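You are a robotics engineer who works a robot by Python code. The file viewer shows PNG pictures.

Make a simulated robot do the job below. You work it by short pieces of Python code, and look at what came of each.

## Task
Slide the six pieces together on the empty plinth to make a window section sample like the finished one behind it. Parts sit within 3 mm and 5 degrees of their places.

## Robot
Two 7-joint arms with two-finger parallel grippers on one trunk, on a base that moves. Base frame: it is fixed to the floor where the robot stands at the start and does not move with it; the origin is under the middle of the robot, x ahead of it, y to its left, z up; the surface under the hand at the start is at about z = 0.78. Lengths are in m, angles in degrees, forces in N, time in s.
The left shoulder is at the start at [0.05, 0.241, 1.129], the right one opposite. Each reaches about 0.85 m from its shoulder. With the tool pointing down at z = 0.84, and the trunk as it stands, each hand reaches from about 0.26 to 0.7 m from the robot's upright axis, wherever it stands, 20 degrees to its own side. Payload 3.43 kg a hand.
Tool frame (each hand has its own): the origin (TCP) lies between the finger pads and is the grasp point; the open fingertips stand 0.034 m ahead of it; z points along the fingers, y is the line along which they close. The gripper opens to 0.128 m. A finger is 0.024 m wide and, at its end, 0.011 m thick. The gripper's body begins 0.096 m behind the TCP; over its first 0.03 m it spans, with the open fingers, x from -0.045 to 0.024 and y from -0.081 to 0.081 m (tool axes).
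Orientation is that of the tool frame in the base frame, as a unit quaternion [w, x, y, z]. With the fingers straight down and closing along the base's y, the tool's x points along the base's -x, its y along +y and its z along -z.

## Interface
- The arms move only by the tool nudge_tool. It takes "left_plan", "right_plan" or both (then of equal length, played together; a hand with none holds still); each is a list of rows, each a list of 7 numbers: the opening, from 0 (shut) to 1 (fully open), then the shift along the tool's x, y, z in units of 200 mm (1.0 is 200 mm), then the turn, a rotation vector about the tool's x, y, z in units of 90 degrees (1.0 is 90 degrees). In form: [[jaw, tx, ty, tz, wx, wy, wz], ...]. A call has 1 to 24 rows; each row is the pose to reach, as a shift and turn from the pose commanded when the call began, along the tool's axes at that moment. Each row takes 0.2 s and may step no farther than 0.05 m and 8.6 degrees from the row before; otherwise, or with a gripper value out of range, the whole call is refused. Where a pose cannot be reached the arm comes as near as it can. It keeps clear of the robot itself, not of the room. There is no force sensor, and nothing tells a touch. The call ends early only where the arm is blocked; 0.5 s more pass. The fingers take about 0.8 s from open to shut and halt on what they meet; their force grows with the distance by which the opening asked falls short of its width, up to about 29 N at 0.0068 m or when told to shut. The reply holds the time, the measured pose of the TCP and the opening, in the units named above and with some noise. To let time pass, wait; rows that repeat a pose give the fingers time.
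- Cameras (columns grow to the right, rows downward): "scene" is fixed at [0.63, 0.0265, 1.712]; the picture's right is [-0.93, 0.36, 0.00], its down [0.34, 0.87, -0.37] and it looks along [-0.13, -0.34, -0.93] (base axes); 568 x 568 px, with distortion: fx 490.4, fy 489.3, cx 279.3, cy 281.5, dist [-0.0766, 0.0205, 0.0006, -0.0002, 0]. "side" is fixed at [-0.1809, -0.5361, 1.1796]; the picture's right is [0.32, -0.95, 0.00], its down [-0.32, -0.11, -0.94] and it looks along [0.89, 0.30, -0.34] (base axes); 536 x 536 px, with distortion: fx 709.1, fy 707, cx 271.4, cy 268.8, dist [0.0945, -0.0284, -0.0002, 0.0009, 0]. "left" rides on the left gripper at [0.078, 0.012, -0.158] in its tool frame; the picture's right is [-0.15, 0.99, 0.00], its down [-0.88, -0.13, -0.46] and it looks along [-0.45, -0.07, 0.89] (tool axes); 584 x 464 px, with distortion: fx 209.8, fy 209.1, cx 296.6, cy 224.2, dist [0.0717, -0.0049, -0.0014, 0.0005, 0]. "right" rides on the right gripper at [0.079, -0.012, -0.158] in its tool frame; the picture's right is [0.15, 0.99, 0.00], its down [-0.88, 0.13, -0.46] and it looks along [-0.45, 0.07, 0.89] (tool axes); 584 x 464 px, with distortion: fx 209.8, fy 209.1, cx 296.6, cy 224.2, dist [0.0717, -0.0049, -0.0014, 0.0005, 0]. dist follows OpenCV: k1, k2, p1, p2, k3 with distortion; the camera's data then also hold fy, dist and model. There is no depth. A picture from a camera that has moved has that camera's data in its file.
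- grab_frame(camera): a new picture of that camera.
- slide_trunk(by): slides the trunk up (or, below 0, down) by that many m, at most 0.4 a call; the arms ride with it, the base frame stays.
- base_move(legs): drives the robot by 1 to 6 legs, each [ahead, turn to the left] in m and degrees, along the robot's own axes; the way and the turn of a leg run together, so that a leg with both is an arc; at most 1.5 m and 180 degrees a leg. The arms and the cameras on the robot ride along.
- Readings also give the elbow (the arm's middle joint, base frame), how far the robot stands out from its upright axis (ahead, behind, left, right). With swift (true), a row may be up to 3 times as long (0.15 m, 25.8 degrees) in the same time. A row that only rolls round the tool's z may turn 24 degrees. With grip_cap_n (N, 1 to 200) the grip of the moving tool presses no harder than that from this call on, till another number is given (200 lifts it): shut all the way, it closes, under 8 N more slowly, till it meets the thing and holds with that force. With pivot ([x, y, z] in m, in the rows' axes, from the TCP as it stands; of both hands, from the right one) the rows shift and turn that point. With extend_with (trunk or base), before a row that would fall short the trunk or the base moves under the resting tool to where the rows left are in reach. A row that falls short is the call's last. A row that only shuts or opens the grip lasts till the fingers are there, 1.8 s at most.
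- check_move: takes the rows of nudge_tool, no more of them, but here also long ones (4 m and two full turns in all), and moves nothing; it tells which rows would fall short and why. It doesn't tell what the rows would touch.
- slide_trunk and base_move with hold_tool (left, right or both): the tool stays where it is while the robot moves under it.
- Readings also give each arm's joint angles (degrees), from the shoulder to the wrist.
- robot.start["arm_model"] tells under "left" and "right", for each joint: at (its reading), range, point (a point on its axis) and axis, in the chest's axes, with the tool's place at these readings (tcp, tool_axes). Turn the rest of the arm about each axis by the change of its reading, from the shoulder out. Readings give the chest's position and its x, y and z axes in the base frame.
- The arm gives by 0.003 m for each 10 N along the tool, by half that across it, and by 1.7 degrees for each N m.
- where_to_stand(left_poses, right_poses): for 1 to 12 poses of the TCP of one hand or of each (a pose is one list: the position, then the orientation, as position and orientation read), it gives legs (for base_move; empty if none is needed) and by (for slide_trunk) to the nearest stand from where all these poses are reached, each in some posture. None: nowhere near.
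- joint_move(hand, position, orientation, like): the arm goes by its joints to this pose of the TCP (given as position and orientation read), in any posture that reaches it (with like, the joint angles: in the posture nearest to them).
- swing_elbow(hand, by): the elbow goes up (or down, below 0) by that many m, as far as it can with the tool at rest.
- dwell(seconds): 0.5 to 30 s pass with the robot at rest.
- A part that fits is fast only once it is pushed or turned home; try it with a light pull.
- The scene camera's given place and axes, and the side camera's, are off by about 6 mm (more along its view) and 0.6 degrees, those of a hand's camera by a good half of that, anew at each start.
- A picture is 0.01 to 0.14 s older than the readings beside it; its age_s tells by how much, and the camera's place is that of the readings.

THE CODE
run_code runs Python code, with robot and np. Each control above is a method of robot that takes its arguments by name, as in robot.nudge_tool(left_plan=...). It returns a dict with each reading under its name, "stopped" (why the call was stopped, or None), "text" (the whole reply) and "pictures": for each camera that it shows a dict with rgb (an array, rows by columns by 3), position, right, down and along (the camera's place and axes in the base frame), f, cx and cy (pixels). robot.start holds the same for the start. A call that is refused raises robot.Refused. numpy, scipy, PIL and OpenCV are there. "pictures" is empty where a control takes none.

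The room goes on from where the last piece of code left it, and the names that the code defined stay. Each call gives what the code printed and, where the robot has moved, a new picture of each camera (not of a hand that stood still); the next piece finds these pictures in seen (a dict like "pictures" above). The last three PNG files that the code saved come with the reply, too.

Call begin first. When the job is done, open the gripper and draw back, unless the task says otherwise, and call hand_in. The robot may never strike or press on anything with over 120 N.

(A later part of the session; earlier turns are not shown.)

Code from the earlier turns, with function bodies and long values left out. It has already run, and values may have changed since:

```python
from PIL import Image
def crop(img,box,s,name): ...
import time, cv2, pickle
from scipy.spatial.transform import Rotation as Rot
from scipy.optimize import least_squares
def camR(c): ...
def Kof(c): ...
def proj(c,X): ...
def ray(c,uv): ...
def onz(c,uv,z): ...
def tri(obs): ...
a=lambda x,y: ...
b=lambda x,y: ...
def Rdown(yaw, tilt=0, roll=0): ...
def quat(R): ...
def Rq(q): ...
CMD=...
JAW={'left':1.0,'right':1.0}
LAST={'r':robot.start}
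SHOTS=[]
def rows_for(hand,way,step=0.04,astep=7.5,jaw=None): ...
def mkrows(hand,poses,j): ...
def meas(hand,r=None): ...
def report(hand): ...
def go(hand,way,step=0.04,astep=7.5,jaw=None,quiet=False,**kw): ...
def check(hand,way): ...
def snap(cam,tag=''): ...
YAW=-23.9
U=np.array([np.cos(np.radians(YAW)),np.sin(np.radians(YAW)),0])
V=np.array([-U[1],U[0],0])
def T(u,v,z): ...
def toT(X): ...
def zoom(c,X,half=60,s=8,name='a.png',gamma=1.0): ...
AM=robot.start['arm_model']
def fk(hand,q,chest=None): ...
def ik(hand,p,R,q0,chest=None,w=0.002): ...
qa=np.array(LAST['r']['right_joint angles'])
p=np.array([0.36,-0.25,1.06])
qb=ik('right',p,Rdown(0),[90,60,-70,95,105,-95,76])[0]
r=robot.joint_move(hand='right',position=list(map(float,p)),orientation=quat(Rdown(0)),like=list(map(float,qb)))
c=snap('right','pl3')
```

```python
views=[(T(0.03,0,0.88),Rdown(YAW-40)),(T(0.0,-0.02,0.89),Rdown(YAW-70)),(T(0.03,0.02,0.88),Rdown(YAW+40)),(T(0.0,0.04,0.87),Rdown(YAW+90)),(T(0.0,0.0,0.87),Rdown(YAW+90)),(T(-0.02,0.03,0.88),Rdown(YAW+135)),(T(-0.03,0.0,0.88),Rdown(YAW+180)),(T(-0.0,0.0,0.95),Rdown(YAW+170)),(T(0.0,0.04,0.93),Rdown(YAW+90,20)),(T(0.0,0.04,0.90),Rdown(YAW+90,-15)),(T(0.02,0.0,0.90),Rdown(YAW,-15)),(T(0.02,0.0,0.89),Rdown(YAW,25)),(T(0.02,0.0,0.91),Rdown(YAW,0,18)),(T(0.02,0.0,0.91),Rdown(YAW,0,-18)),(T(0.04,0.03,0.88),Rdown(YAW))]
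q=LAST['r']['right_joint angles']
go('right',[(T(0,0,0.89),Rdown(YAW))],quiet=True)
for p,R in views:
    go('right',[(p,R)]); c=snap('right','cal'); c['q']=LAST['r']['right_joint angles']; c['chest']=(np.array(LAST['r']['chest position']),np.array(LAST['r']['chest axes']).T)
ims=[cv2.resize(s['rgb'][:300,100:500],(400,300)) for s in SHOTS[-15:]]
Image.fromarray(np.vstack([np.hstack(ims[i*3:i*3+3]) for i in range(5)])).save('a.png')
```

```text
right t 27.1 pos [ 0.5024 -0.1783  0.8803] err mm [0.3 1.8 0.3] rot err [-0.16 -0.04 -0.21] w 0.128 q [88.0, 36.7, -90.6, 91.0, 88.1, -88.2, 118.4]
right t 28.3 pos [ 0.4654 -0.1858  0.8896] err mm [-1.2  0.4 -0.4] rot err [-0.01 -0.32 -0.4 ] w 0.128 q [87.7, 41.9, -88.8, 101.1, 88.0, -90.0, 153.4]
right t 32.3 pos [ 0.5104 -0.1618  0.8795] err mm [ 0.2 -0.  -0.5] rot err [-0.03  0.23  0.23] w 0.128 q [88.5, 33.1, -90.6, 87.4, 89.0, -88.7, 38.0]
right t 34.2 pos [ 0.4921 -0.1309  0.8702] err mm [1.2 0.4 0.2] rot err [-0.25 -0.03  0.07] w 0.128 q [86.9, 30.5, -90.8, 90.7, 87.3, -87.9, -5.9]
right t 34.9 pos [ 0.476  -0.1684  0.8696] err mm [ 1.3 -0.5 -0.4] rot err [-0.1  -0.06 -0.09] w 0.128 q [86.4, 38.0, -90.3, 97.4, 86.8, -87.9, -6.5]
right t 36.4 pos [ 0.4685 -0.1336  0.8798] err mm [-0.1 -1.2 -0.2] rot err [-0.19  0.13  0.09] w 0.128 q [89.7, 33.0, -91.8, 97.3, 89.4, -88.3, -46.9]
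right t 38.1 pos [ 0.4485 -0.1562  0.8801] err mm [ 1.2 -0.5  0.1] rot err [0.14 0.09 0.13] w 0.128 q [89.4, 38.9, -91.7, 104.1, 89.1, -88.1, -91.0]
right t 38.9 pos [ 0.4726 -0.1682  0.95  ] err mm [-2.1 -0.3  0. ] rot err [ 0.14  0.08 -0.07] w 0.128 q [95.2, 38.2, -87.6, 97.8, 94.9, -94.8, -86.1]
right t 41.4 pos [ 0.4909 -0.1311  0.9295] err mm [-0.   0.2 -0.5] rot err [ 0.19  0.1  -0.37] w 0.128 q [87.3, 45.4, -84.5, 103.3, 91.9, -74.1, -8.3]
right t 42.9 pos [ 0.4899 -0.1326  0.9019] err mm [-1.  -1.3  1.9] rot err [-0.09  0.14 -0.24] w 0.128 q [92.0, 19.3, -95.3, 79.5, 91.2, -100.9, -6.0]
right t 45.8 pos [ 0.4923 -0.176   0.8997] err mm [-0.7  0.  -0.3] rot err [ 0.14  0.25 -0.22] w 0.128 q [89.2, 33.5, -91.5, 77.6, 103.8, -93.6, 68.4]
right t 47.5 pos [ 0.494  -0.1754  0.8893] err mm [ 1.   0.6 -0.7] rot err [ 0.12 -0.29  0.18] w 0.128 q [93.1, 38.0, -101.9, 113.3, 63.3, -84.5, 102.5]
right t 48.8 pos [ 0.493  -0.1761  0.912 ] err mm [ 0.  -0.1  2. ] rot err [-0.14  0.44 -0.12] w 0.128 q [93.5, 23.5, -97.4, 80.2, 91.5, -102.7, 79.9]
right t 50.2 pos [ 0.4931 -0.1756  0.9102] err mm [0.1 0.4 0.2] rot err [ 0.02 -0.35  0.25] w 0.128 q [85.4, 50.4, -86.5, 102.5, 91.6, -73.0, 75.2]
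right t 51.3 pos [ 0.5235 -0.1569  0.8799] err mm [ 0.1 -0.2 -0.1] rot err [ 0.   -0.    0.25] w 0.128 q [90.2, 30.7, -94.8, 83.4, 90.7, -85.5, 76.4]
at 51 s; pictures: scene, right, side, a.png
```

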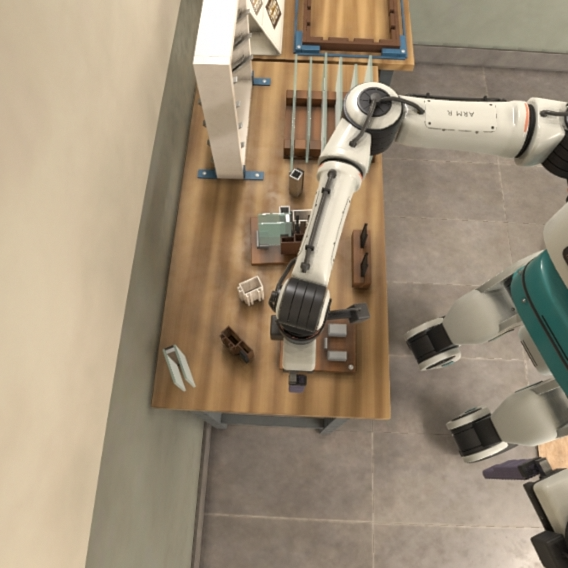

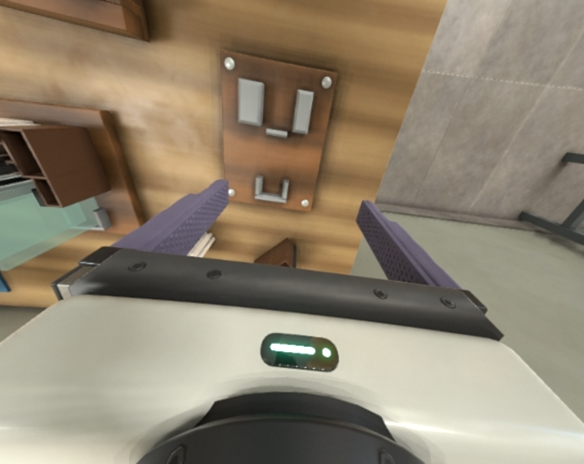

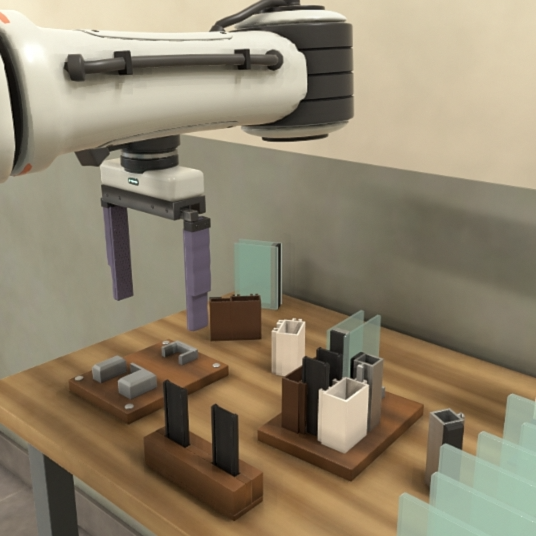

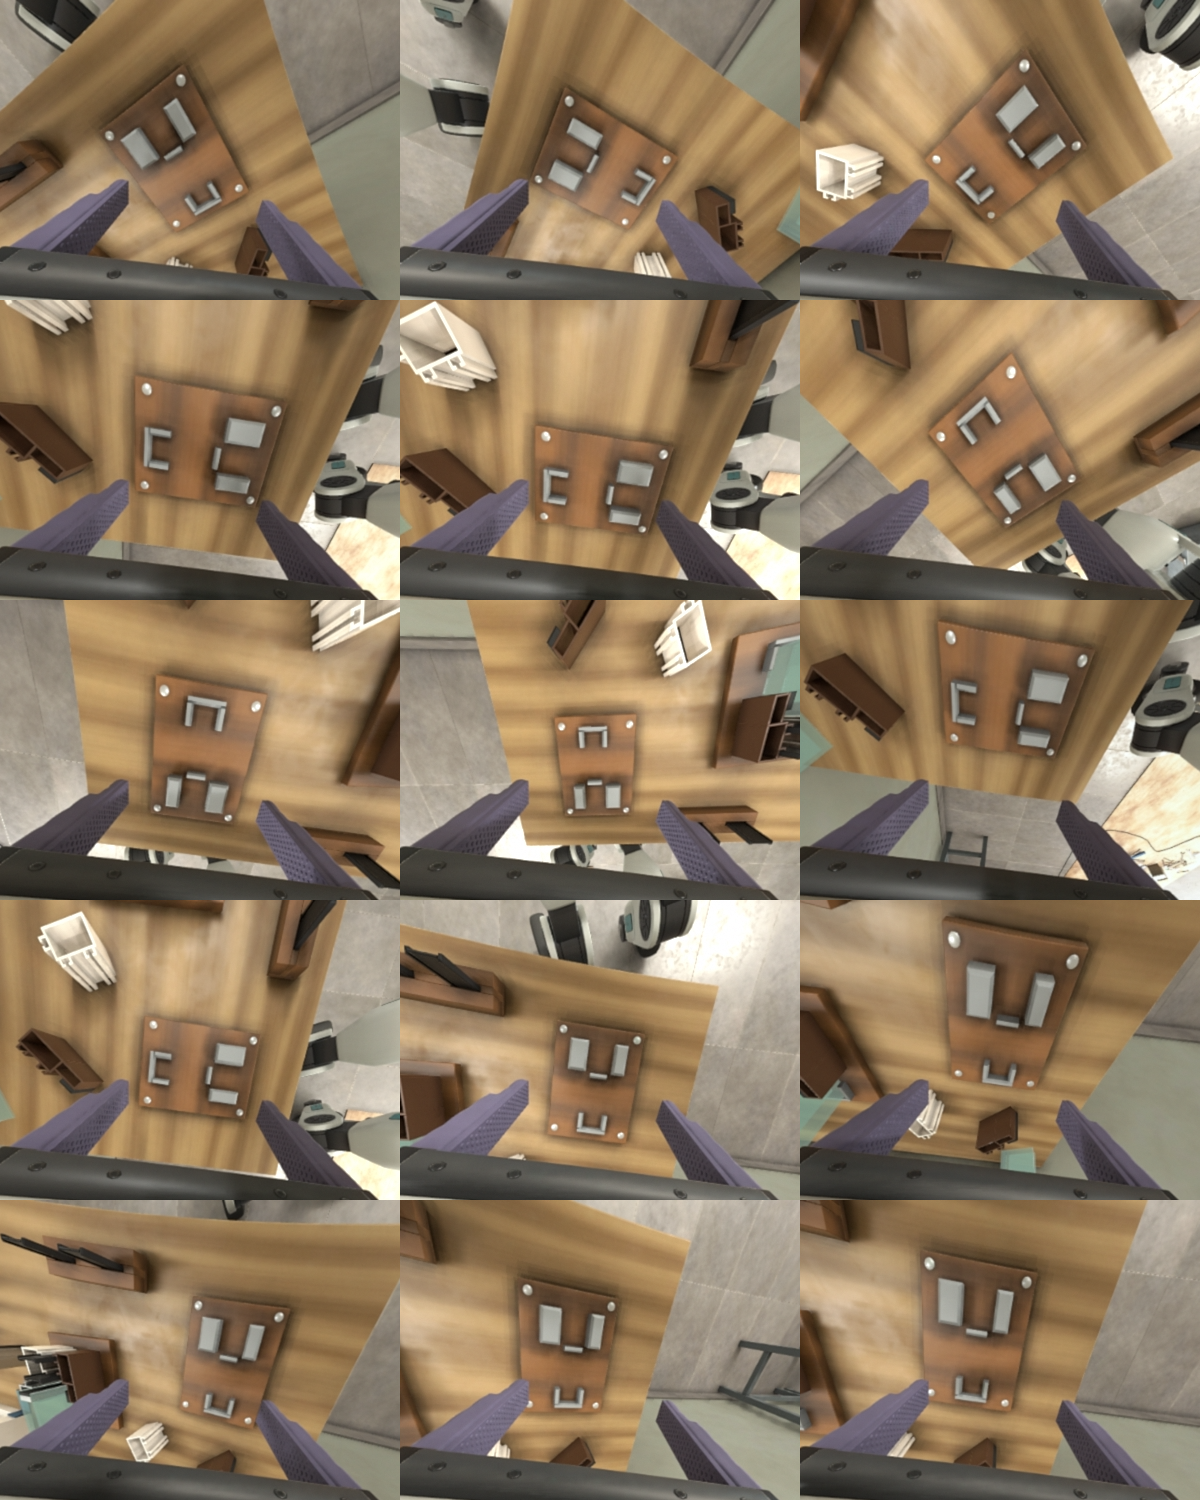

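```python
from scipy import ndimage as ndi
SCR=np.array([[0.3986,-0.1847,0.7903],[0.4363,-0.1003,0.7907],[0.5134,-0.2355,0.791],[0.5506,-0.151,0.7904]])
def find_screw(c,X,win=9):
    u,v=proj(c,X)[0]; H,W=c['rgb'].shape[:2]
    if not(win+2<u<W-win-2 and win+2<v<H-win-2): return None
    x0,y0=int(round(u))-win,int(round(v))-win
    pt=c['rgb'][y0:y0+2*win+1,x0:x0+2*win+1].astype(float)
    B=pt[...,2]; Bs=ndi.gaussian_filter(B,1.2)
    yy,xx=np.mgrid[:2*win+1,:2*win+1]
    m=Bs-((xx-win)**2+(yy-win)**2)*0.5
    iy,ix=np.unravel_index(np.argmax(m),m.shape)
    bg=np.percentile(B,35); 
    if Bs[iy,ix]-bg<50 or abs(pt[iy,ix,0]-pt[iy,ix,2])>45: return None
    x0,y0=x0+ix-win,y0+iy-win
    pt=c['rgb'][y0:y0+2*win+1,x0:x0+2*win+1].astype(float)
    if pt.shape[:2]!=(2*win+1,2*win+1): return None
    up=cv2.resize(pt,None,fx=4,fy=4,interpolation=cv2.INTER_CUBIC)
    s=up[...,2]-0.35*up[...,0]; bg=np.percentile(s,40); pk=np.percentile(s[win*4-4:win*4+8,win*4-4:win*4+8],50)
    mk=s>bg+0.4*(pk-bg); lb,n=ndi.label(mk); l=lb[win*4+2,win*4+2]
    if l==0: return None
    mk=lb==l; ys,xs=np.nonzero(mk)
    d=np.dot(np.array(X)-c['position'],c['along']); rad=np.sqrt(mk.sum()/np.pi)/4*d/c['f']
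    if not 0.0025<rad<0.0052 or mk[0].any() or mk[-1].any() or mk[:,0].any() or mk[:,-1].any(): return None
    return np.array([x0+(xs.mean()+.5)/4-.5,y0+(ys.mean()+.5)/4-.5]),rad
cal=[s for s in SHOTS if s['tag'] in('cal','pl1','pl2','pl3')]
OBS=[]
for k,s in enumerate(cal):
    row=[]
    for j in range(4):
        f=find_screw(s,SCR[j])
        if f is not None: OBS.append((k,j,f[0])); row.append((j,np.round(f[0]-proj(s,SCR[j])[0],1).tolist(),round(f[1]*1e3,1)))
    print(s['id'],row)
NOM={}
for h in('left','right'):
    ss=[s for s in SHOTS if s['cam']==h]
    if not ss: continue
    NOM[h]=(np.mean([s['cmd'][1].T@(s['position']-s['cmd'][0]) for s in ss],0),Rot.from_matrix([s['cmd'][1].T@camR(s) for s in ss]).mean().as_matrix())
print(NOM)
NOM['right']=(np.array([0.079,-0.012,-0.158]),NOM['right'][1])
def setpose(c,p,R):
    d=dict(c); d['position']=p; d['right'],d['down'],d['along']=R.T; return d
def toolpose(s,src):
    if src=='cmd': return s['cmd']
    if src=='meas': return s['meas']
    if src=='cam':
        t,R=NOM[s['cam']]; Rt=camR(s)@R.T; return s['position']-Rt@t,Rt
for src in('cmd','meas','cam'):
    def f(x):
        t=NOM['right'][0]+x[:3]; Rm=NOM['right'][1]@Rot.from_rotvec(x[3:6]).as_matrix(); Xs=SCR+x[6:].reshape(4,3); res=[]
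        for k,j,uv in OBS:
            p,R=toolpose(cal[k],src); res.append(proj(setpose(cal[k],p+R@t,R@Rm),Xs[j])[0]-uv)
        return np.ravel(res)
    s=least_squares(f,np.zeros(18),x_scale=1e-3); print(src,'rms',np.sqrt(np.mean(s.fun**2)),s.x[:3]*1e3,np.degrees(s.x[3:6])); print(toT(SCR+s.x[6:].reshape(4,3)))
```

```text
7 [(2, [-2.8, -5.0], np.float64(4.7)), (3, [-2.3, -4.7], np.float64(4.7))]
8 [(2, [-3.9, -7.8], np.float64(4.3)), (3, [-3.1, -7.3], np.float64(4.5))]
9 [(0, [-3.9, -7.7], np.float64(4.8)), (1, [-2.5, -7.6], np.float64(5.0)), (2, [-2.9, -5.5], np.float64(4.3)), (3, [-2.4, -4.6], np.float64(4.5))]
10 [(0, [-5.8, -5.6], np.float64(4.9)), (2, [-4.2, -4.4], np.float64(4.3)), (3, [-4.0, -4.7], np.float64(4.6))]
11 [(0, [-2.1, -3.1], np.float64(4.4)), (1, [-3.1, -4.1], np.float64(5.2)), (2, [-2.2, -3.1], np.float64(4.1)), (3, [-2.2, -3.5], np.float64(4.8))]
12 [(1, [1.0, -8.2], np.float64(4.9)), (2, [-1.1, -7.5], np.float64(4.6)), (3, [-0.6, -5.7], np.float64(4.6))]
13 [(0, [1.2, -7.8], np.float64(5.1)), (1, [1.1, -5.4], np.float64(4.5)), (3, [-0.2, -5.7], np.float64(4.7))]
14 [(0, [1.0, -7.0], np.float64(4.7)), (1, [1.0, -5.3], np.float64(4.3)), (2, [0.1, -7.5], np.float64(4.8)), (3, [0.2, -5.7], np.float64(4.5))]
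15 [(0, [1.5, -4.7], np.float64(4.7)), (1, [1.3, -3.9], np.float64(4.4)), (3, [1.0, -5.2], np.float64(5.0))]
16 [(0, [-0.1, -2.6], np.float64(4.6)), (1, [-0.2, -2.4], np.float64(4.3)), (2, [-0.2, -3.5], np.float64(4.9)), (3, [-0.2, -3.4], np.float64(5.1))]
17 [(0, [0.5, -2.1], np.float64(4.7)), (1, [0.7, -2.2], np.float64(4.7)), (2, [0.8, -2.6], np.float64(5.0)), (3, [0.9, -2.7], np.float64(4.9))]
18 [(1, [1.1, -4.4], np.float64(4.6)), (3, [-0.2, -4.5], np.float64(4.9))]
19 [(0, [0.5, -7.1], np.float64(4.9)), (1, [0.4, -6.0], np.float64(4.7)), (2, [-0.2, -7.4], np.float64(4.8)), (3, [-0.2, -6.4], np.float64(4.8))]
20 [(0, [-2.4, -7.7], np.float64(4.9)), (1, [-1.4, -7.7], np.float64(5.2)), (2, [-2.1, -6.3], np.float64(4.5)), (3, [-1.5, -5.8], np.float64(4.6))]
21 [(0, [-5.7, -7.6], np.float64(5.2)), (2, [-2.9, -4.5], np.float64(4.2)), (3, [-2.6, -3.8], np.float64(4.3))]
22 [(0, [-3.9, -6.5], np.float64(4.8)), (2, [-2.9, -4.9], np.float64(4.4)), (3, [-2.9, -4.9], np.float64(4.6))]
23 [(1, [-1.0, -6.5], np.float64(5.1)), (3, [-1.0, -4.3], np.float64(4.6))]
24 [(2, [-3.3, -6.7], np.float64(4.2)), (3, [-2.8, -6.1], np.float64(4.5))]
{'right': (array([ 0.0783, -0.0119, -0.1575]), array([[ 0.1463, -0.881 , -0.4499],
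       [ 0.9892,  0.1303,  0.0666],
       [-0.0001, -0.4548,  0.8906]]))}
cmd rms 0.612242215526391 [ 1.3484  1.2391 -2.52  ] [-1.2281  0.135  -0.2846]
[[-0.0658 -0.0493  0.7911]
 [-0.0667  0.0443  0.7914]
 [ 0.0612 -0.0483  0.7902]
 [ 0.0603  0.0452  0.791 ]]
meas rms 0.4035032000730511 [-3.6749  3.5388 -5.6762] [-0.3281 -0.0828 -0.6514]
[[-0.0648 -0.0486  0.7962]
 [-0.0659  0.0436  0.7961]
 [ 0.0606 -0.0474  0.7959]
 [ 0.0594  0.0449  0.796 ]]
cam rms 0.42040360713059216 [-6.1128  3.7372 -4.558 ] [ 0.1992 -0.3027  0.011 ]
[[-0.0634 -0.0474  0.7971]
 [-0.0634  0.0438  0.7974]
 [ 0.0602 -0.0478  0.7961]
 [ 0.0602  0.0435  0.7966]]
at 51 s; pictures: none, as the robot has not moved
```

```python
def sample(img,uv):
    uv=np.asarray(uv,np.float32); sh=uv.shape[:-1]; uv=uv.reshape(-1,2)
    out=np.stack([ndi.map_coordinates(img[...,k].astype(np.float32),[uv[:,1],uv[:,0]],order=3,mode='nearest') for k in range(img.shape[2])],-1)
    return out.reshape(sh+(img.shape[2],))
def ortho(c,cen,half,res,z=None,ax=None):
    # rectified view of plane z; image right = -V, image up = +U (as seen from above, far side up)
    n=int(round(2*half/res)); g=(np.arange(n)-(n-1)/2)*res
    a,b=ax if ax is not None else (-V,-U)
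    X=np.array(cen)+g[None,:,None]*a+g[:,None,None]*b
    uv=proj(c,X.reshape(-1,3)).reshape(n,n,2).astype(np.float32)
    return cv2.remap(c['rgb'],uv[...,0],uv[...,1],cv2.INTER_CUBIC),X
def screw2(c,X,ret=False):
    X=np.array(X,float)
    for it,half in enumerate((0.012,0.009,0.009)):
        uv=proj(c,X)[0]; H,W=c['rgb'].shape[:2]
        if not(8<uv[0]<W-8 and 8<uv[1]<H-8): return None
        im,G=ortho(c,X,half,0.0002); f=im.astype(float)
        s=f[...,2]/(f[...,0]+10)*np.clip(f[...,0]/90,0,1)
        if it==0:
            k=cv2.getStructuringElement(cv2.MORPH_ELLIPSE,(41,41)).astype(float); k/=k.sum()
            m=cv2.filter2D(f[...,2],-1,k); iy,ix=np.unravel_index(np.argmax(m[20:-20,20:-20]),m[20:-20,20:-20].shape); X=G[iy+20,ix+20]
        else:
            B=f[...,2]; n=B.shape[0]; th=np.linspace(0,2*np.pi,48,endpoint=False); rr=np.arange(12,34,0.5)
            pr=ndi.map_coordinates(B,[(n-1)/2+np.outer(np.sin(th),rr),(n-1)/2+np.outer(np.cos(th),rr)],order=1)
            gr=-ndi.gaussian_filter1d(pr,3,axis=1,order=1); w=np.clip(gr-0.5*gr.max(1,keepdims=True),0,None)
            if (w.sum(1)==0).any(): return None
            r=(w*rr).sum(1)/w.sum(1)
            A=np.c_[np.ones(48),np.cos(th),np.sin(th),np.cos(2*th),np.sin(2*th)]; co=np.linalg.lstsq(A,r,rcond=None)[0]; rms=np.std(r-A@co)*0.2
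            X=X+(co[1]*(-V)+co[2]*(-U))*0.0002
    if rms>0.25 or not 3.6<co[0]*0.2<5.2: return None
    return (proj(c,X)[0],co[0]*0.2,rms,im)
def calcam(s,x,src='cam'):
    t=NOM[s['cam']][0]+x[:3]; Rm=NOM[s['cam']][1]@Rot.from_rotvec(x[3:6]).as_matrix(); p,R=toolpose(s,src); return setpose(s,p+R@t,R@Rm)
x=s.x.copy(); Xs=SCR+x[6:].reshape(4,3)
OBS=[];tiles=[]
for k,sh in enumerate(cal):
    row=[]
    for j in range(4):
        f=screw2(calcam(sh,x),Xs[j])
        if f is not None: OBS.append((k,j,f[0])); row.append((j,round(float(f[1]),2),round(float(f[2]),2))); tiles.append(f[3])
        else: tiles.append(np.zeros((90,90,3),np.uint8))
    print(sh['id'],row)
Image.fromarray(np.vstack([np.hstack(tiles[i*12:i*12+12]) for i in range(6)])).save('a.png')
tp0=toolpose
def toolpose(s,src):
    if src=='avg':
        a=[tp0(s,k) for k in('cmd','meas','cam')]; return np.mean([i[0] for i in a],0),Rot.from_matrix([i[1] for i in a]).mean().as_matrix()
    if src=='mc':
        a=[tp0(s,k) for k in('meas','cam')]; return np.mean([i[0] for i in a],0),Rot.from_matrix([i[1] for i in a]).mean().as_matrix()
    return tp0(s,src)
for src in('cmd','meas','cam','mc','avg'):
    def f(x):
        Xs=SCR+x[6:].reshape(4,3); cs=[calcam(sh,x,src) for sh in cal]
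        return np.ravel([proj(cs[k],Xs[j])[0]-uv for k,j,uv in OBS])
    s=least_squares(f,np.zeros(18),x_scale=1e-3); cov=np.linalg.inv(s.jac.T@s.jac)*np.mean(s.fun**2)
    print(src,'rms',np.sqrt(np.mean(s.fun**2)),s.x[:3]*1e3,np.degrees(s.x[3:6]),np.sqrt(np.diag(cov))[:9]*1e3); print(toT(SCR+s.x[6:].reshape(4,3)))
```

```text
7 [(0, 4.42, 0.07), (1, 4.48, 0.06), (2, 4.36, 0.1), (3, 4.39, 0.09)]
8 [(0, 4.37, 0.06), (1, 4.42, 0.06), (2, 4.28, 0.1), (3, 4.39, 0.06)]
9 [(0, 4.36, 0.06), (1, 4.42, 0.05), (2, 4.32, 0.11), (3, 4.46, 0.07)]
10 [(0, 4.42, 0.07), (1, 4.46, 0.07), (2, 4.24, 0.08), (3, 4.41, 0.06)]
11 [(0, 4.27, 0.06), (1, 4.42, 0.05), (2, 4.13, 0.09), (3, 4.41, 0.08)]
12 [(0, 4.39, 0.04), (1, 4.5, 0.07), (2, 4.27, 0.08), (3, 4.48, 0.12)]
13 [(0, 4.37, 0.04), (1, 4.44, 0.07), (2, 4.36, 0.06), (3, 4.4, 0.08)]
14 [(0, 4.36, 0.08), (1, 4.37, 0.11), (2, 4.36, 0.1), (3, 4.46, 0.1)]
15 [(0, 4.34, 0.09), (1, 4.43, 0.12), (2, 4.32, 0.07), (3, 4.41, 0.05)]
16 [(0, 4.4, 0.11), (1, 4.4, 0.1), (2, 4.31, 0.07), (3, 4.38, 0.05)]
17 [(0, 4.36, 0.09), (1, 4.35, 0.15), (2, 4.32, 0.12), (3, 4.37, 0.1)]
18 [(0, 4.33, 0.07), (1, 4.42, 0.09), (2, 4.37, 0.05), (3, 4.5, 0.09)]
19 [(0, 4.39, 0.06), (1, 4.44, 0.09), (2, 4.29, 0.09), (3, 4.37, 0.1)]
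20 [(0, 4.38, 0.04), (1, 4.53, 0.05), (2, 4.28, 0.12), (3, 4.35, 0.1)]
21 [(0, 4.34, 0.06), (1, 4.4, 0.04), (2, 4.38, 0.08), (3, 4.46, 0.08)]
22 [(0, 4.27, 0.1), (1, 4.37, 0.04), (2, 4.18, 0.13), (3, 4.36, 0.13)]
23 [(0, 4.34, 0.04), (1, 4.49, 0.05), (3, 4.42, 0.1)]
24 [(0, 4.32, 0.05), (1, 4.41, 0.05), (2, 4.0, 0.1), (3, 4.35, 0.07)]
cmd rms 0.7388506624710873 [ 1.605   2.2594 -4.7693] [-1.1245 -0.0447 -0.5065] [0.9615 0.9632 0.8865 3.2879 3.4351 3.4938 0.4522 0.3616 0.8528]
[[-0.0662 -0.0495  0.7903]
 [-0.0669  0.0443  0.7911]
 [ 0.0616 -0.0482  0.791 ]
 [ 0.0611  0.0459  0.7905]]
meas rms 0.4666494854793904 [-1.4981  3.1664 -6.741 ] [-0.6599 -0.1073 -0.5743] [0.5984 0.6007 0.5563 2.0758 2.157  2.2124 0.2823 0.2253 0.5294]
[[-0.0653 -0.049   0.7949]
 [-0.0663  0.0441  0.7944]
 [ 0.061  -0.0476  0.7955]
 [ 0.0603  0.0454  0.7948]]
cam rms 0.4654988432028903 [-6.2761  4.3518 -4.0888] [ 0.2331 -0.4265  0.0152] [0.5719 0.5763 0.5424 2.0336 2.1335 2.1858 0.2759 0.2193 0.5214]
[[-0.0633 -0.0471  0.7976]
 [-0.063   0.0436  0.7975]
 [ 0.0602 -0.0473  0.7964]
 [ 0.0602  0.0435  0.7967]]
mc rms 0.29820438476925504 [-3.9272  3.7752 -5.3128] [-0.2167 -0.2653 -0.2821] [0.3741 0.3762 0.3511 1.3145 1.3722 1.4068 0.1784 0.1421 0.3359]
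[[-0.0643 -0.048   0.7963]
 [-0.0646  0.0438  0.796 ]
 [ 0.0606 -0.0474  0.796 ]
 [ 0.0602  0.0444  0.7958]]
avg rms 0.3201071061877906 [-2.1229  3.2568 -5.0327] [-0.5228 -0.1873 -0.3543] [0.4061 0.4079 0.3789 1.415  1.4777 1.511  0.1928 0.1538 0.3632]
[[-0.0648 -0.0485  0.7944]
 [-0.0654  0.0439  0.7944]
 [ 0.0609 -0.0476  0.7945]
 [ 0.0605  0.0449  0.7941]]
at 51 s; pictures: a.png
```

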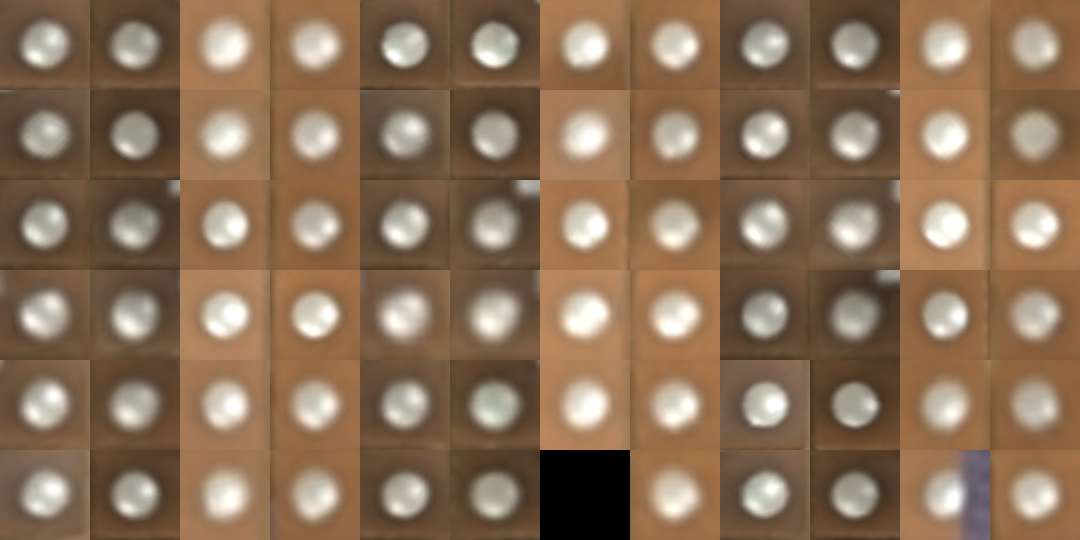

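```python
def grip(hand,w,n=1,**kw):
    j=min(1.0,max(0.0,w/0.128)); r=robot.nudge_tool(**{hand+'_plan':[[j,0,0,0,0,0,0]]*n},**kw); LAST['r']=r; JAW[hand]=j
    print('grip',hand,'asked',w,'width',r[hand+'_width'],r['stopped']); return r
XM={'right':np.array([-0.0035,0.0036,-0.0052,*np.radians([-0.3,-0.24,-0.3])]),'left':np.zeros(6)}
def toolcam(s,x=None):
    x=XM[s['cam']] if x is None else x
    return setpose(s,NOM[s['cam']][0]+x[:3],NOM[s['cam']][1]@Rot.from_rotvec(x[3:6]).as_matrix())
def overlay(c,segs,box,s,name,gamma=0.8,col=(255,0,0),ret=False):
    x0,y0,x1,y1=box
    img=(255*(c['rgb']/255.)**gamma).astype(np.uint8)
    im=np.array(Image.fromarray(img).crop(box).resize(((x1-x0)*s,(y1-y0)*s),Image.BICUBIC))
    for sg in segs:
        a,b=np.array(sg[0]),np.array(sg[1]); uv=proj(c,a+(b-a)*np.linspace(0,1,6)[:,None])
        pts=((uv-[x0,y0]+.5)*s-.5)*16
        cv2.polylines(im,[pts.astype(np.int32)],False,sg[2] if len(sg)>2 else col,1,cv2.LINE_AA,4)
    if ret: return im
    Image.fromarray(im).save(name); print(name,'origin',x0,y0,'scale',s)
def fingersegs(w):
    sg=[]
    for sy in(-1,1):
        y=sy*w/2; y2=sy*(w/2+0.011)
        sg+=[((.012,y,.034),(-.012,y,.034)),((.012,y,.034),(.012,y,-.02)),((-.012,y,.034),(-.012,y,-.02)),((.012,y,.034),(.012,y2,.034)),((.012,y2,.034),(.012,y2,-.0))]
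    return sg
go('right',[(T(-0.02,0.06,0.95),Rdown(YAW))])
FS=[]
for w in(0.128,0.08,0.04,0.015,0.0):
    grip('right',w,2); FS.append(snap('right','finger'))
ims=[overlay(toolcam(s),fingersegs(s['w']),(190,165,400,275),6,'',0.7,ret=True) for s in FS]
Image.fromarray(np.vstack(ims[:2])).save('a.png'); Image.fromarray(np.vstack(ims[2:4])).save('b.png'); Image.fromarray(ims[4]).save('c.png')
```

```text
right t 52.3 pos [ 0.4808 -0.1067  0.9522] err mm [ 0.1 -1.8  2.2] rot err [-0.05 -0.22  0.13] w 0.128 q [96.0, 27.5, -90.1, 91.7, 95.2, -92.5, 88.0]
grip right asked 0.128 width 0.128 None
grip right asked 0.08 width 0.08 None
grip right asked 0.04 width 0.0398 None
grip right asked 0.015 width 0.0151 None
grip right asked 0.0 width 0.0 None
at 57 s; pictures: scene, right, side, a.png, b.png, c.png
```

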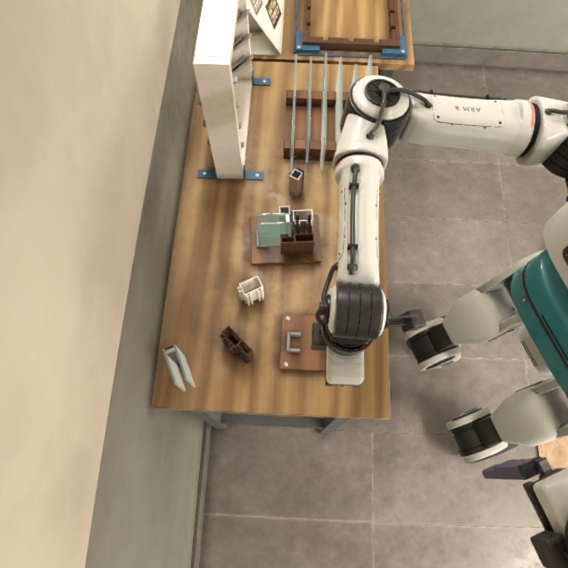

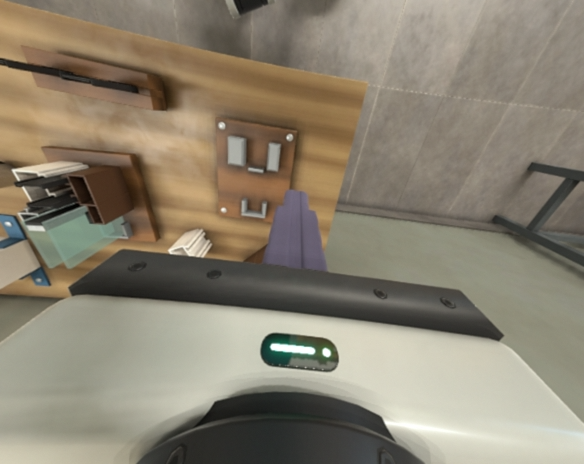

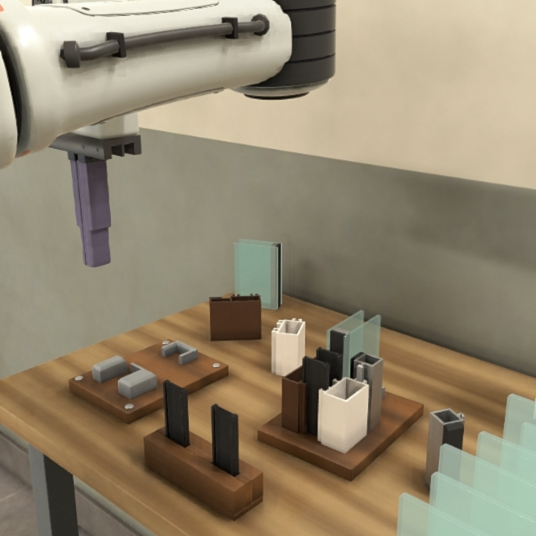

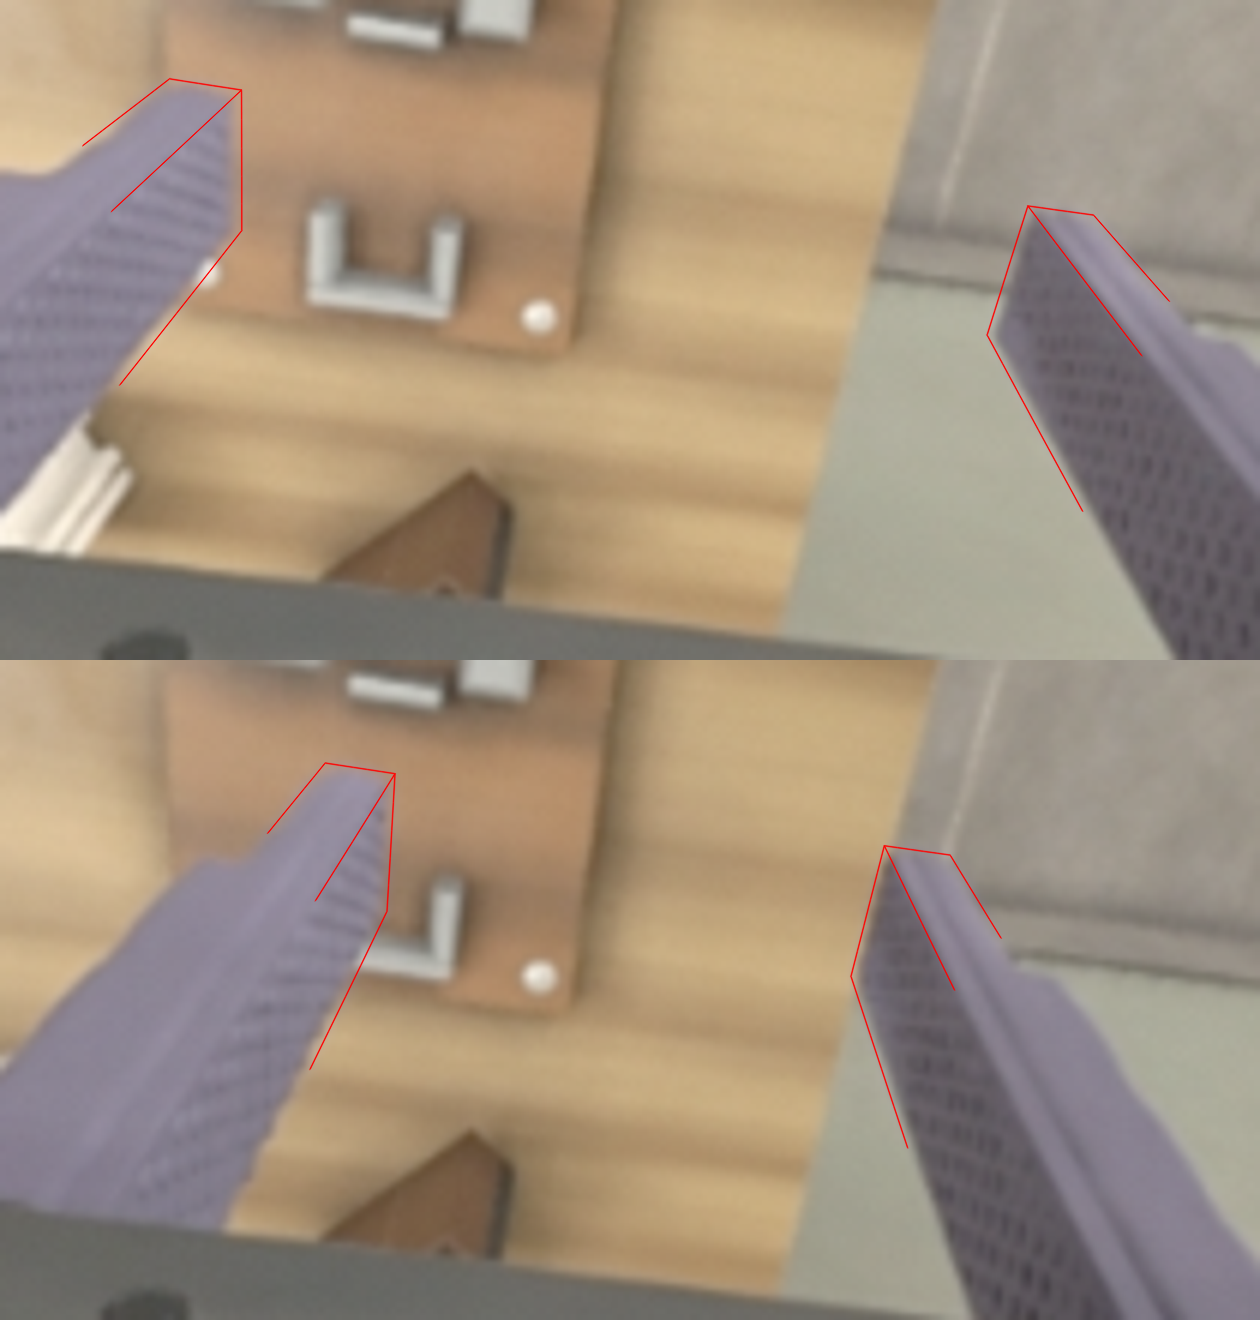

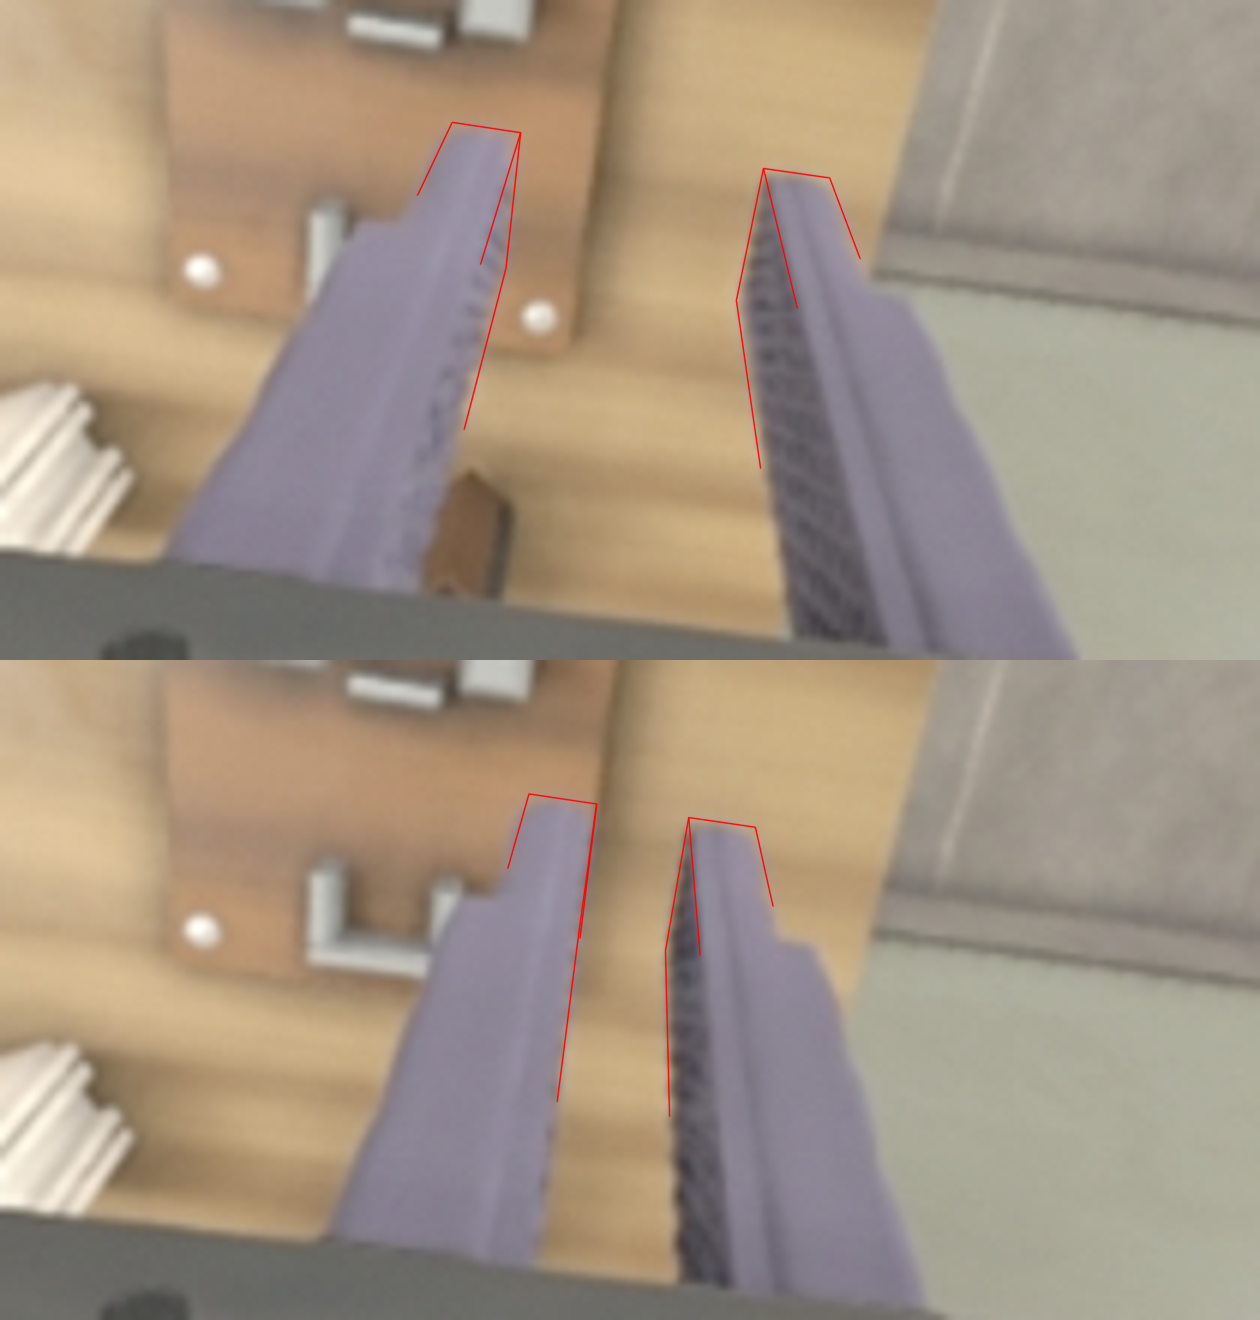

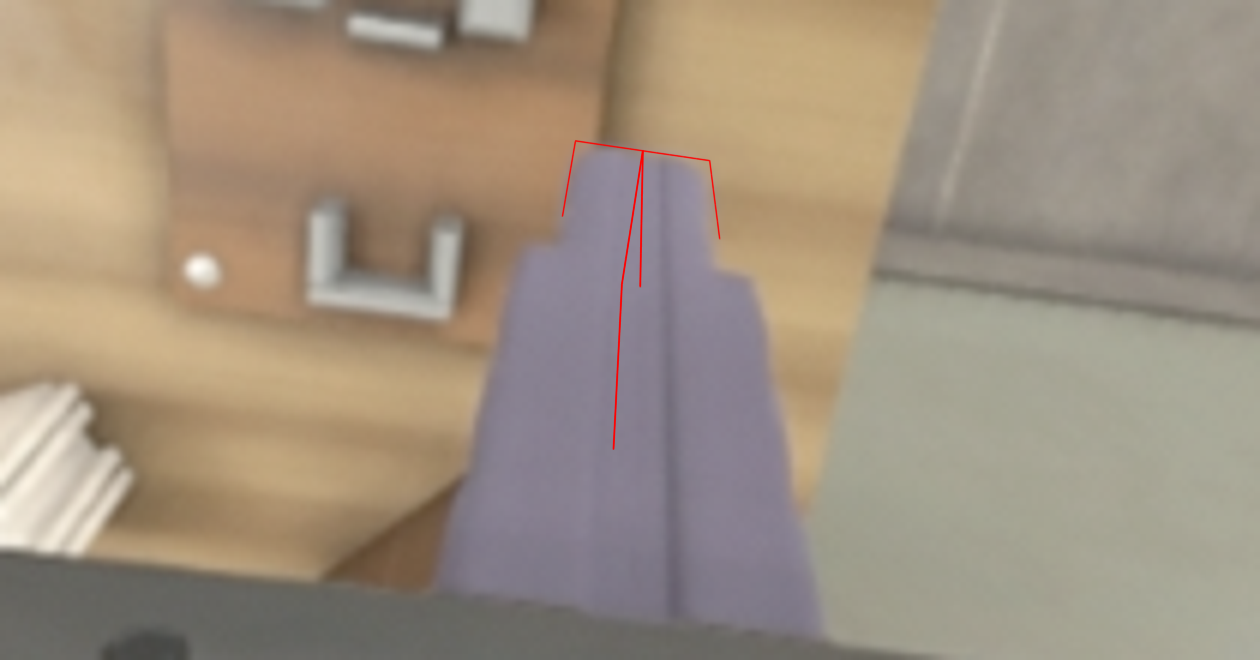

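```python
def Rz(a): return Rot.from_euler('z',a,degrees=True).as_matrix()
def screws(y): return np.array([[y[0],y[1],y[2]]])+np.array([[-y[4],-y[5],0],[-y[4],y[5],0],[y[4],-y[5],0],[y[4],y[5],0]])@Rz(y[3]).T
def wpose(s):
    a=[tp0(s,k) for k in('cmd','meas','cam')]; w=np.array([0.16,0.42,0.42])
    return w@np.array([i[0] for i in a]),Rot.from_matrix([i[1] for i in a]).mean(w).as_matrix()
TP=[wpose(sh) for sh in cal]
def mk(s,tp,x,d=np.zeros(6)):
    p,R=tp; p=p+d[:3]; R=Rot.from_rotvec(d[3:]).as_matrix()@R
    return setpose(s,p+R@(NOM[s['cam']][0]+x[:3]),R@NOM[s['cam']][1]@Rot.from_rotvec(x[3:6]).as_matrix())
def f(v):
    x=v[:6]; Xs=screws(v[6:12]); d=v[12:].reshape(-1,6); cs=[mk(sh,TP[k],x,d[k]) for k,sh in enumerate(cal)]
    return np.r_[np.ravel([proj(cs[k],Xs[j])[0]-uv for k,j,uv in OBS])/0.12,(d[:,:3]/0.00035).ravel(),(d[:,3:]/np.radians(0.1)).ravel(),x[3:]/np.radians(0.35)]
v0=np.r_[XM['right'],0.473,-0.169,0.796,YAW,0.0625,0.046,np.zeros(6*len(cal))]
s=least_squares(f,v0,x_scale='jac'); cov=np.linalg.inv(s.jac.T@s.jac)
print(np.sqrt(np.mean(s.fun[:2*len(OBS)]**2))*0.12,s.x[:3]*1e3,np.degrees(s.x[3:6]),s.x[6:12],np.sqrt(np.diag(cov))[:12]*1e3)
d=s.x[12:].reshape(-1,6); print('pose dev',d[:,:3].std(0)*1e3,np.degrees(d[:,3:].std(0)))
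XM['right']=s.x[:6].copy(); PL=s.x[6:12].copy(); SCR=screws(PL)
for k,sh in enumerate(cal): sh['d']=d[k].copy()
print(np.array([(TP[k][0]+d[k,:3]-sh['cmd'][0])*1e3 for k,sh in enumerate(cal)]).round(1))
print(np.array([np.degrees((Rot.from_rotvec(d[k,3:])*Rot.from_matrix(TP[k][1]@sh['cmd'][1].T)).as_rotvec()) for k,sh in enumerate(cal)]).round(2))
YAW=float(PL[3]); U=np.array([np.cos(np.radians(YAW)),np.sin(np.radians(YAW)),0]); V=np.array([-U[1],U[0],0]); O=np.array([PL[0],PL[1],0])
def C(s):
    if isinstance(s,int): s=SHOTS[s]
    if s['cam'] in CMD: return mk(s,wpose(s),XM[s['cam']],s.get('d',np.zeros(6)))
    return s
grip('right',0.128)
```

```text
0.05857575169977363 [-3.4886  3.6358 -5.4145] [-0.2692 -0.253  -0.2474] [  0.472   -0.1687   0.7953 -23.6658   0.0627   0.0461] [  0.3413   0.3651   0.712    1.0807   1.7311   2.5053   0.1085   0.1083   0.5975 160.4101   0.2026   0.1493]
pose dev [0.2518 0.1853 0.2738] [0.0295 0.0354 0.038 ]
[[-0.1 -1.2 -1.6]
 [-1.9  0.1 -0.5]
 [-0.1  0.   1.4]
 [ 0.9  1.1  0.4]
 [ 0.1 -0.3 -0.6]
 [ 0.9 -0.2 -0.7]
 [ 1.3 -0.2 -0.6]
 [ 1.3 -0.5 -0.5]
 [ 0.7 -0.9 -0.2]
 [ 0.4 -0.5 -0.5]
 [-2.2 -0.6  0.1]
 [ 0.3 -0.2 -0.3]
 [-0.2 -1.   0.3]
 [-0.3 -0.  -0.2]
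 [ 1.2 -0.4 -0.8]
 [ 0.5  0.1  0.8]
 [ 0.5  0.8  0.2]
 [ 0.4 -0.4  0.6]]
[[-0.39  0.15  0.21]
 [ 0.09 -0.03  0.22]
 [ 0.06 -0.23  0.21]
 [-0.12 -0.23 -0.23]
 [-0.07 -0.27 -0.3 ]
 [-0.02  0.12  0.23]
 [-0.19  0.    0.07]
 [-0.04 -0.11 -0.11]
 [-0.16 -0.04  0.04]
 [ 0.12  0.09  0.17]
 [ 0.19  0.09 -0.06]
 [ 0.15  0.04 -0.35]
 [-0.08  0.12 -0.2 ]
 [ 0.06  0.16 -0.18]
 [ 0.07 -0.33  0.07]
 [-0.05  0.35  0.02]
 [ 0.14 -0.22  0.16]
 [-0.08  0.04  0.12]]
grip right asked 0.128 width 0.1281 None
at 58 s; pictures: scene, right, side
```

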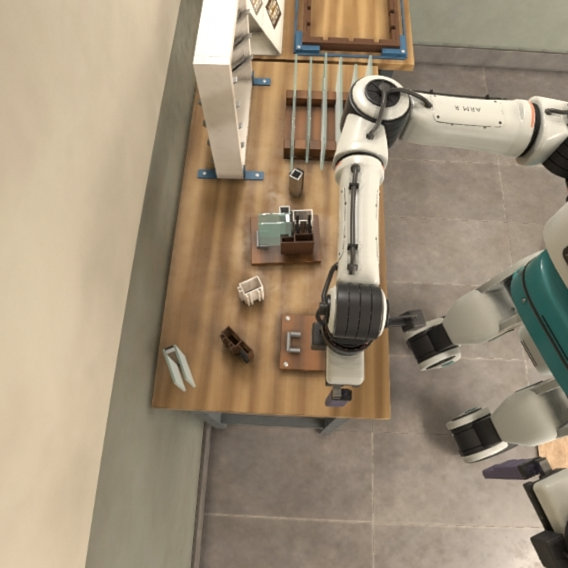

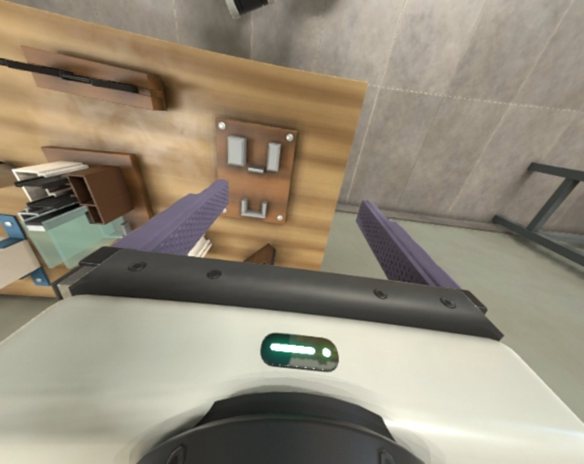

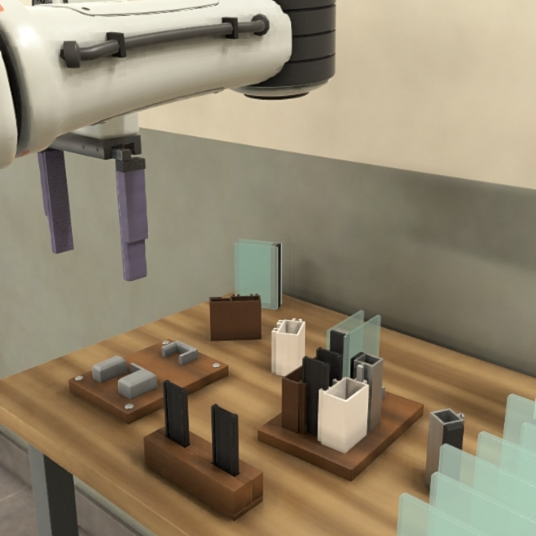

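```python
Wc=T(0.135,-0.09,0.83); Bc=T(0.154,0.02,0.83)
ids=[]
for p,R in [(T(0.10,0.0,0.91),Rdown(YAW)),(T(0.16,-0.01,0.90),Rdown(YAW,12)),(T(0.15,-0.06,0.92),Rdown(YAW,10)),(T(0.14,-0.02,0.89),Rdown(YAW+75)),(T(0.14,0.06,0.89),Rdown(YAW+75)),(T(0.09,0.05,0.885),Rdown(YAW+150))]:
    print(check('right',[(p,R)])); go('right',[(p,R)]); c=snap('right','loose'); ids.append(c['id'])
def tile(ids,X,half,s,gamma=0.75,segs=[],ncol=3,name='a.png'):
    ims=[]
    for i in ids:
        c=C(i); u,v=np.round(proj(c,X)[0]).astype(int); im=overlay(c,segs(c) if callable(segs) else segs,(u-half,v-half,u+half,v+half),s,'',gamma,ret=True); cv2.putText(im,f'{c["id"]} o={u-half},{v-half}',(5,20),0,0.6,(255,255,0),2); ims.append(im)
    while len(ims)%ncol: ims.append(ims[0]*0)
    Image.fromarray(np.vstack([np.hstack(ims[i:i+ncol]) for i in range(0,len(ims),ncol)])).save(name)
tile(ids,Wc,55,4,name='a.png'); tile(ids,Bc,55,4,0.55,name='b.png')
```

```text
every row is in reach
right t 59.6 pos [ 0.5639 -0.2107  0.9106] err mm [ 0.3 -1.9  0.6] rot err [0.25 0.07 0.12] w 0.1281 q [90.8, 32.3, -91.6, 72.7, 91.2, -89.1, 64.0]
every row is in reach
right t 60.4 pos [ 0.6155 -0.242   0.9015] err mm [1.  0.1 1.5] rot err [0.18 0.12 0.13] w 0.1281 q [90.2, 32.5, -93.1, 70.2, 80.8, -81.6, 62.3]
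every row is in reach
right t 61.3 pos [ 0.5855 -0.2848  0.9191] err mm [ 0.2 -0.9 -0.9] rot err [ 0.05 -0.21  0.04] w 0.1281 q [91.9, 41.5, -92.8, 78.1, 83.0, -83.7, 60.7]
every row is in reach
right t 63.9 pos [ 0.5931 -0.2424  0.8899] err mm [ 0.9  0.8 -0.1] rot err [0.   0.26 0.26] w 0.1281 q [87.2, 30.3, -89.6, 61.3, 88.5, -88.3, -20.6]
every row is in reach
right t 64.8 pos [ 0.6249 -0.1693  0.8904] err mm [0.6 0.6 0.4] rot err [-0.15  0.31  0.1 ] w 0.1281 q [89.5, 14.4, -93.7, 43.9, 92.4, -87.4, -21.9]
every row is in reach
right t 67.1 pos [ 0.5747 -0.1591  0.8858] err mm [ 0.2 -0.1  0.8] rot err [-0.05 -0.1  -0.08] w 0.1281 q [89.7, 23.9, -93.5, 66.9, 91.1, -86.6, -83.4]
at 67 s; pictures: scene, right, side, a.png, b.png
```

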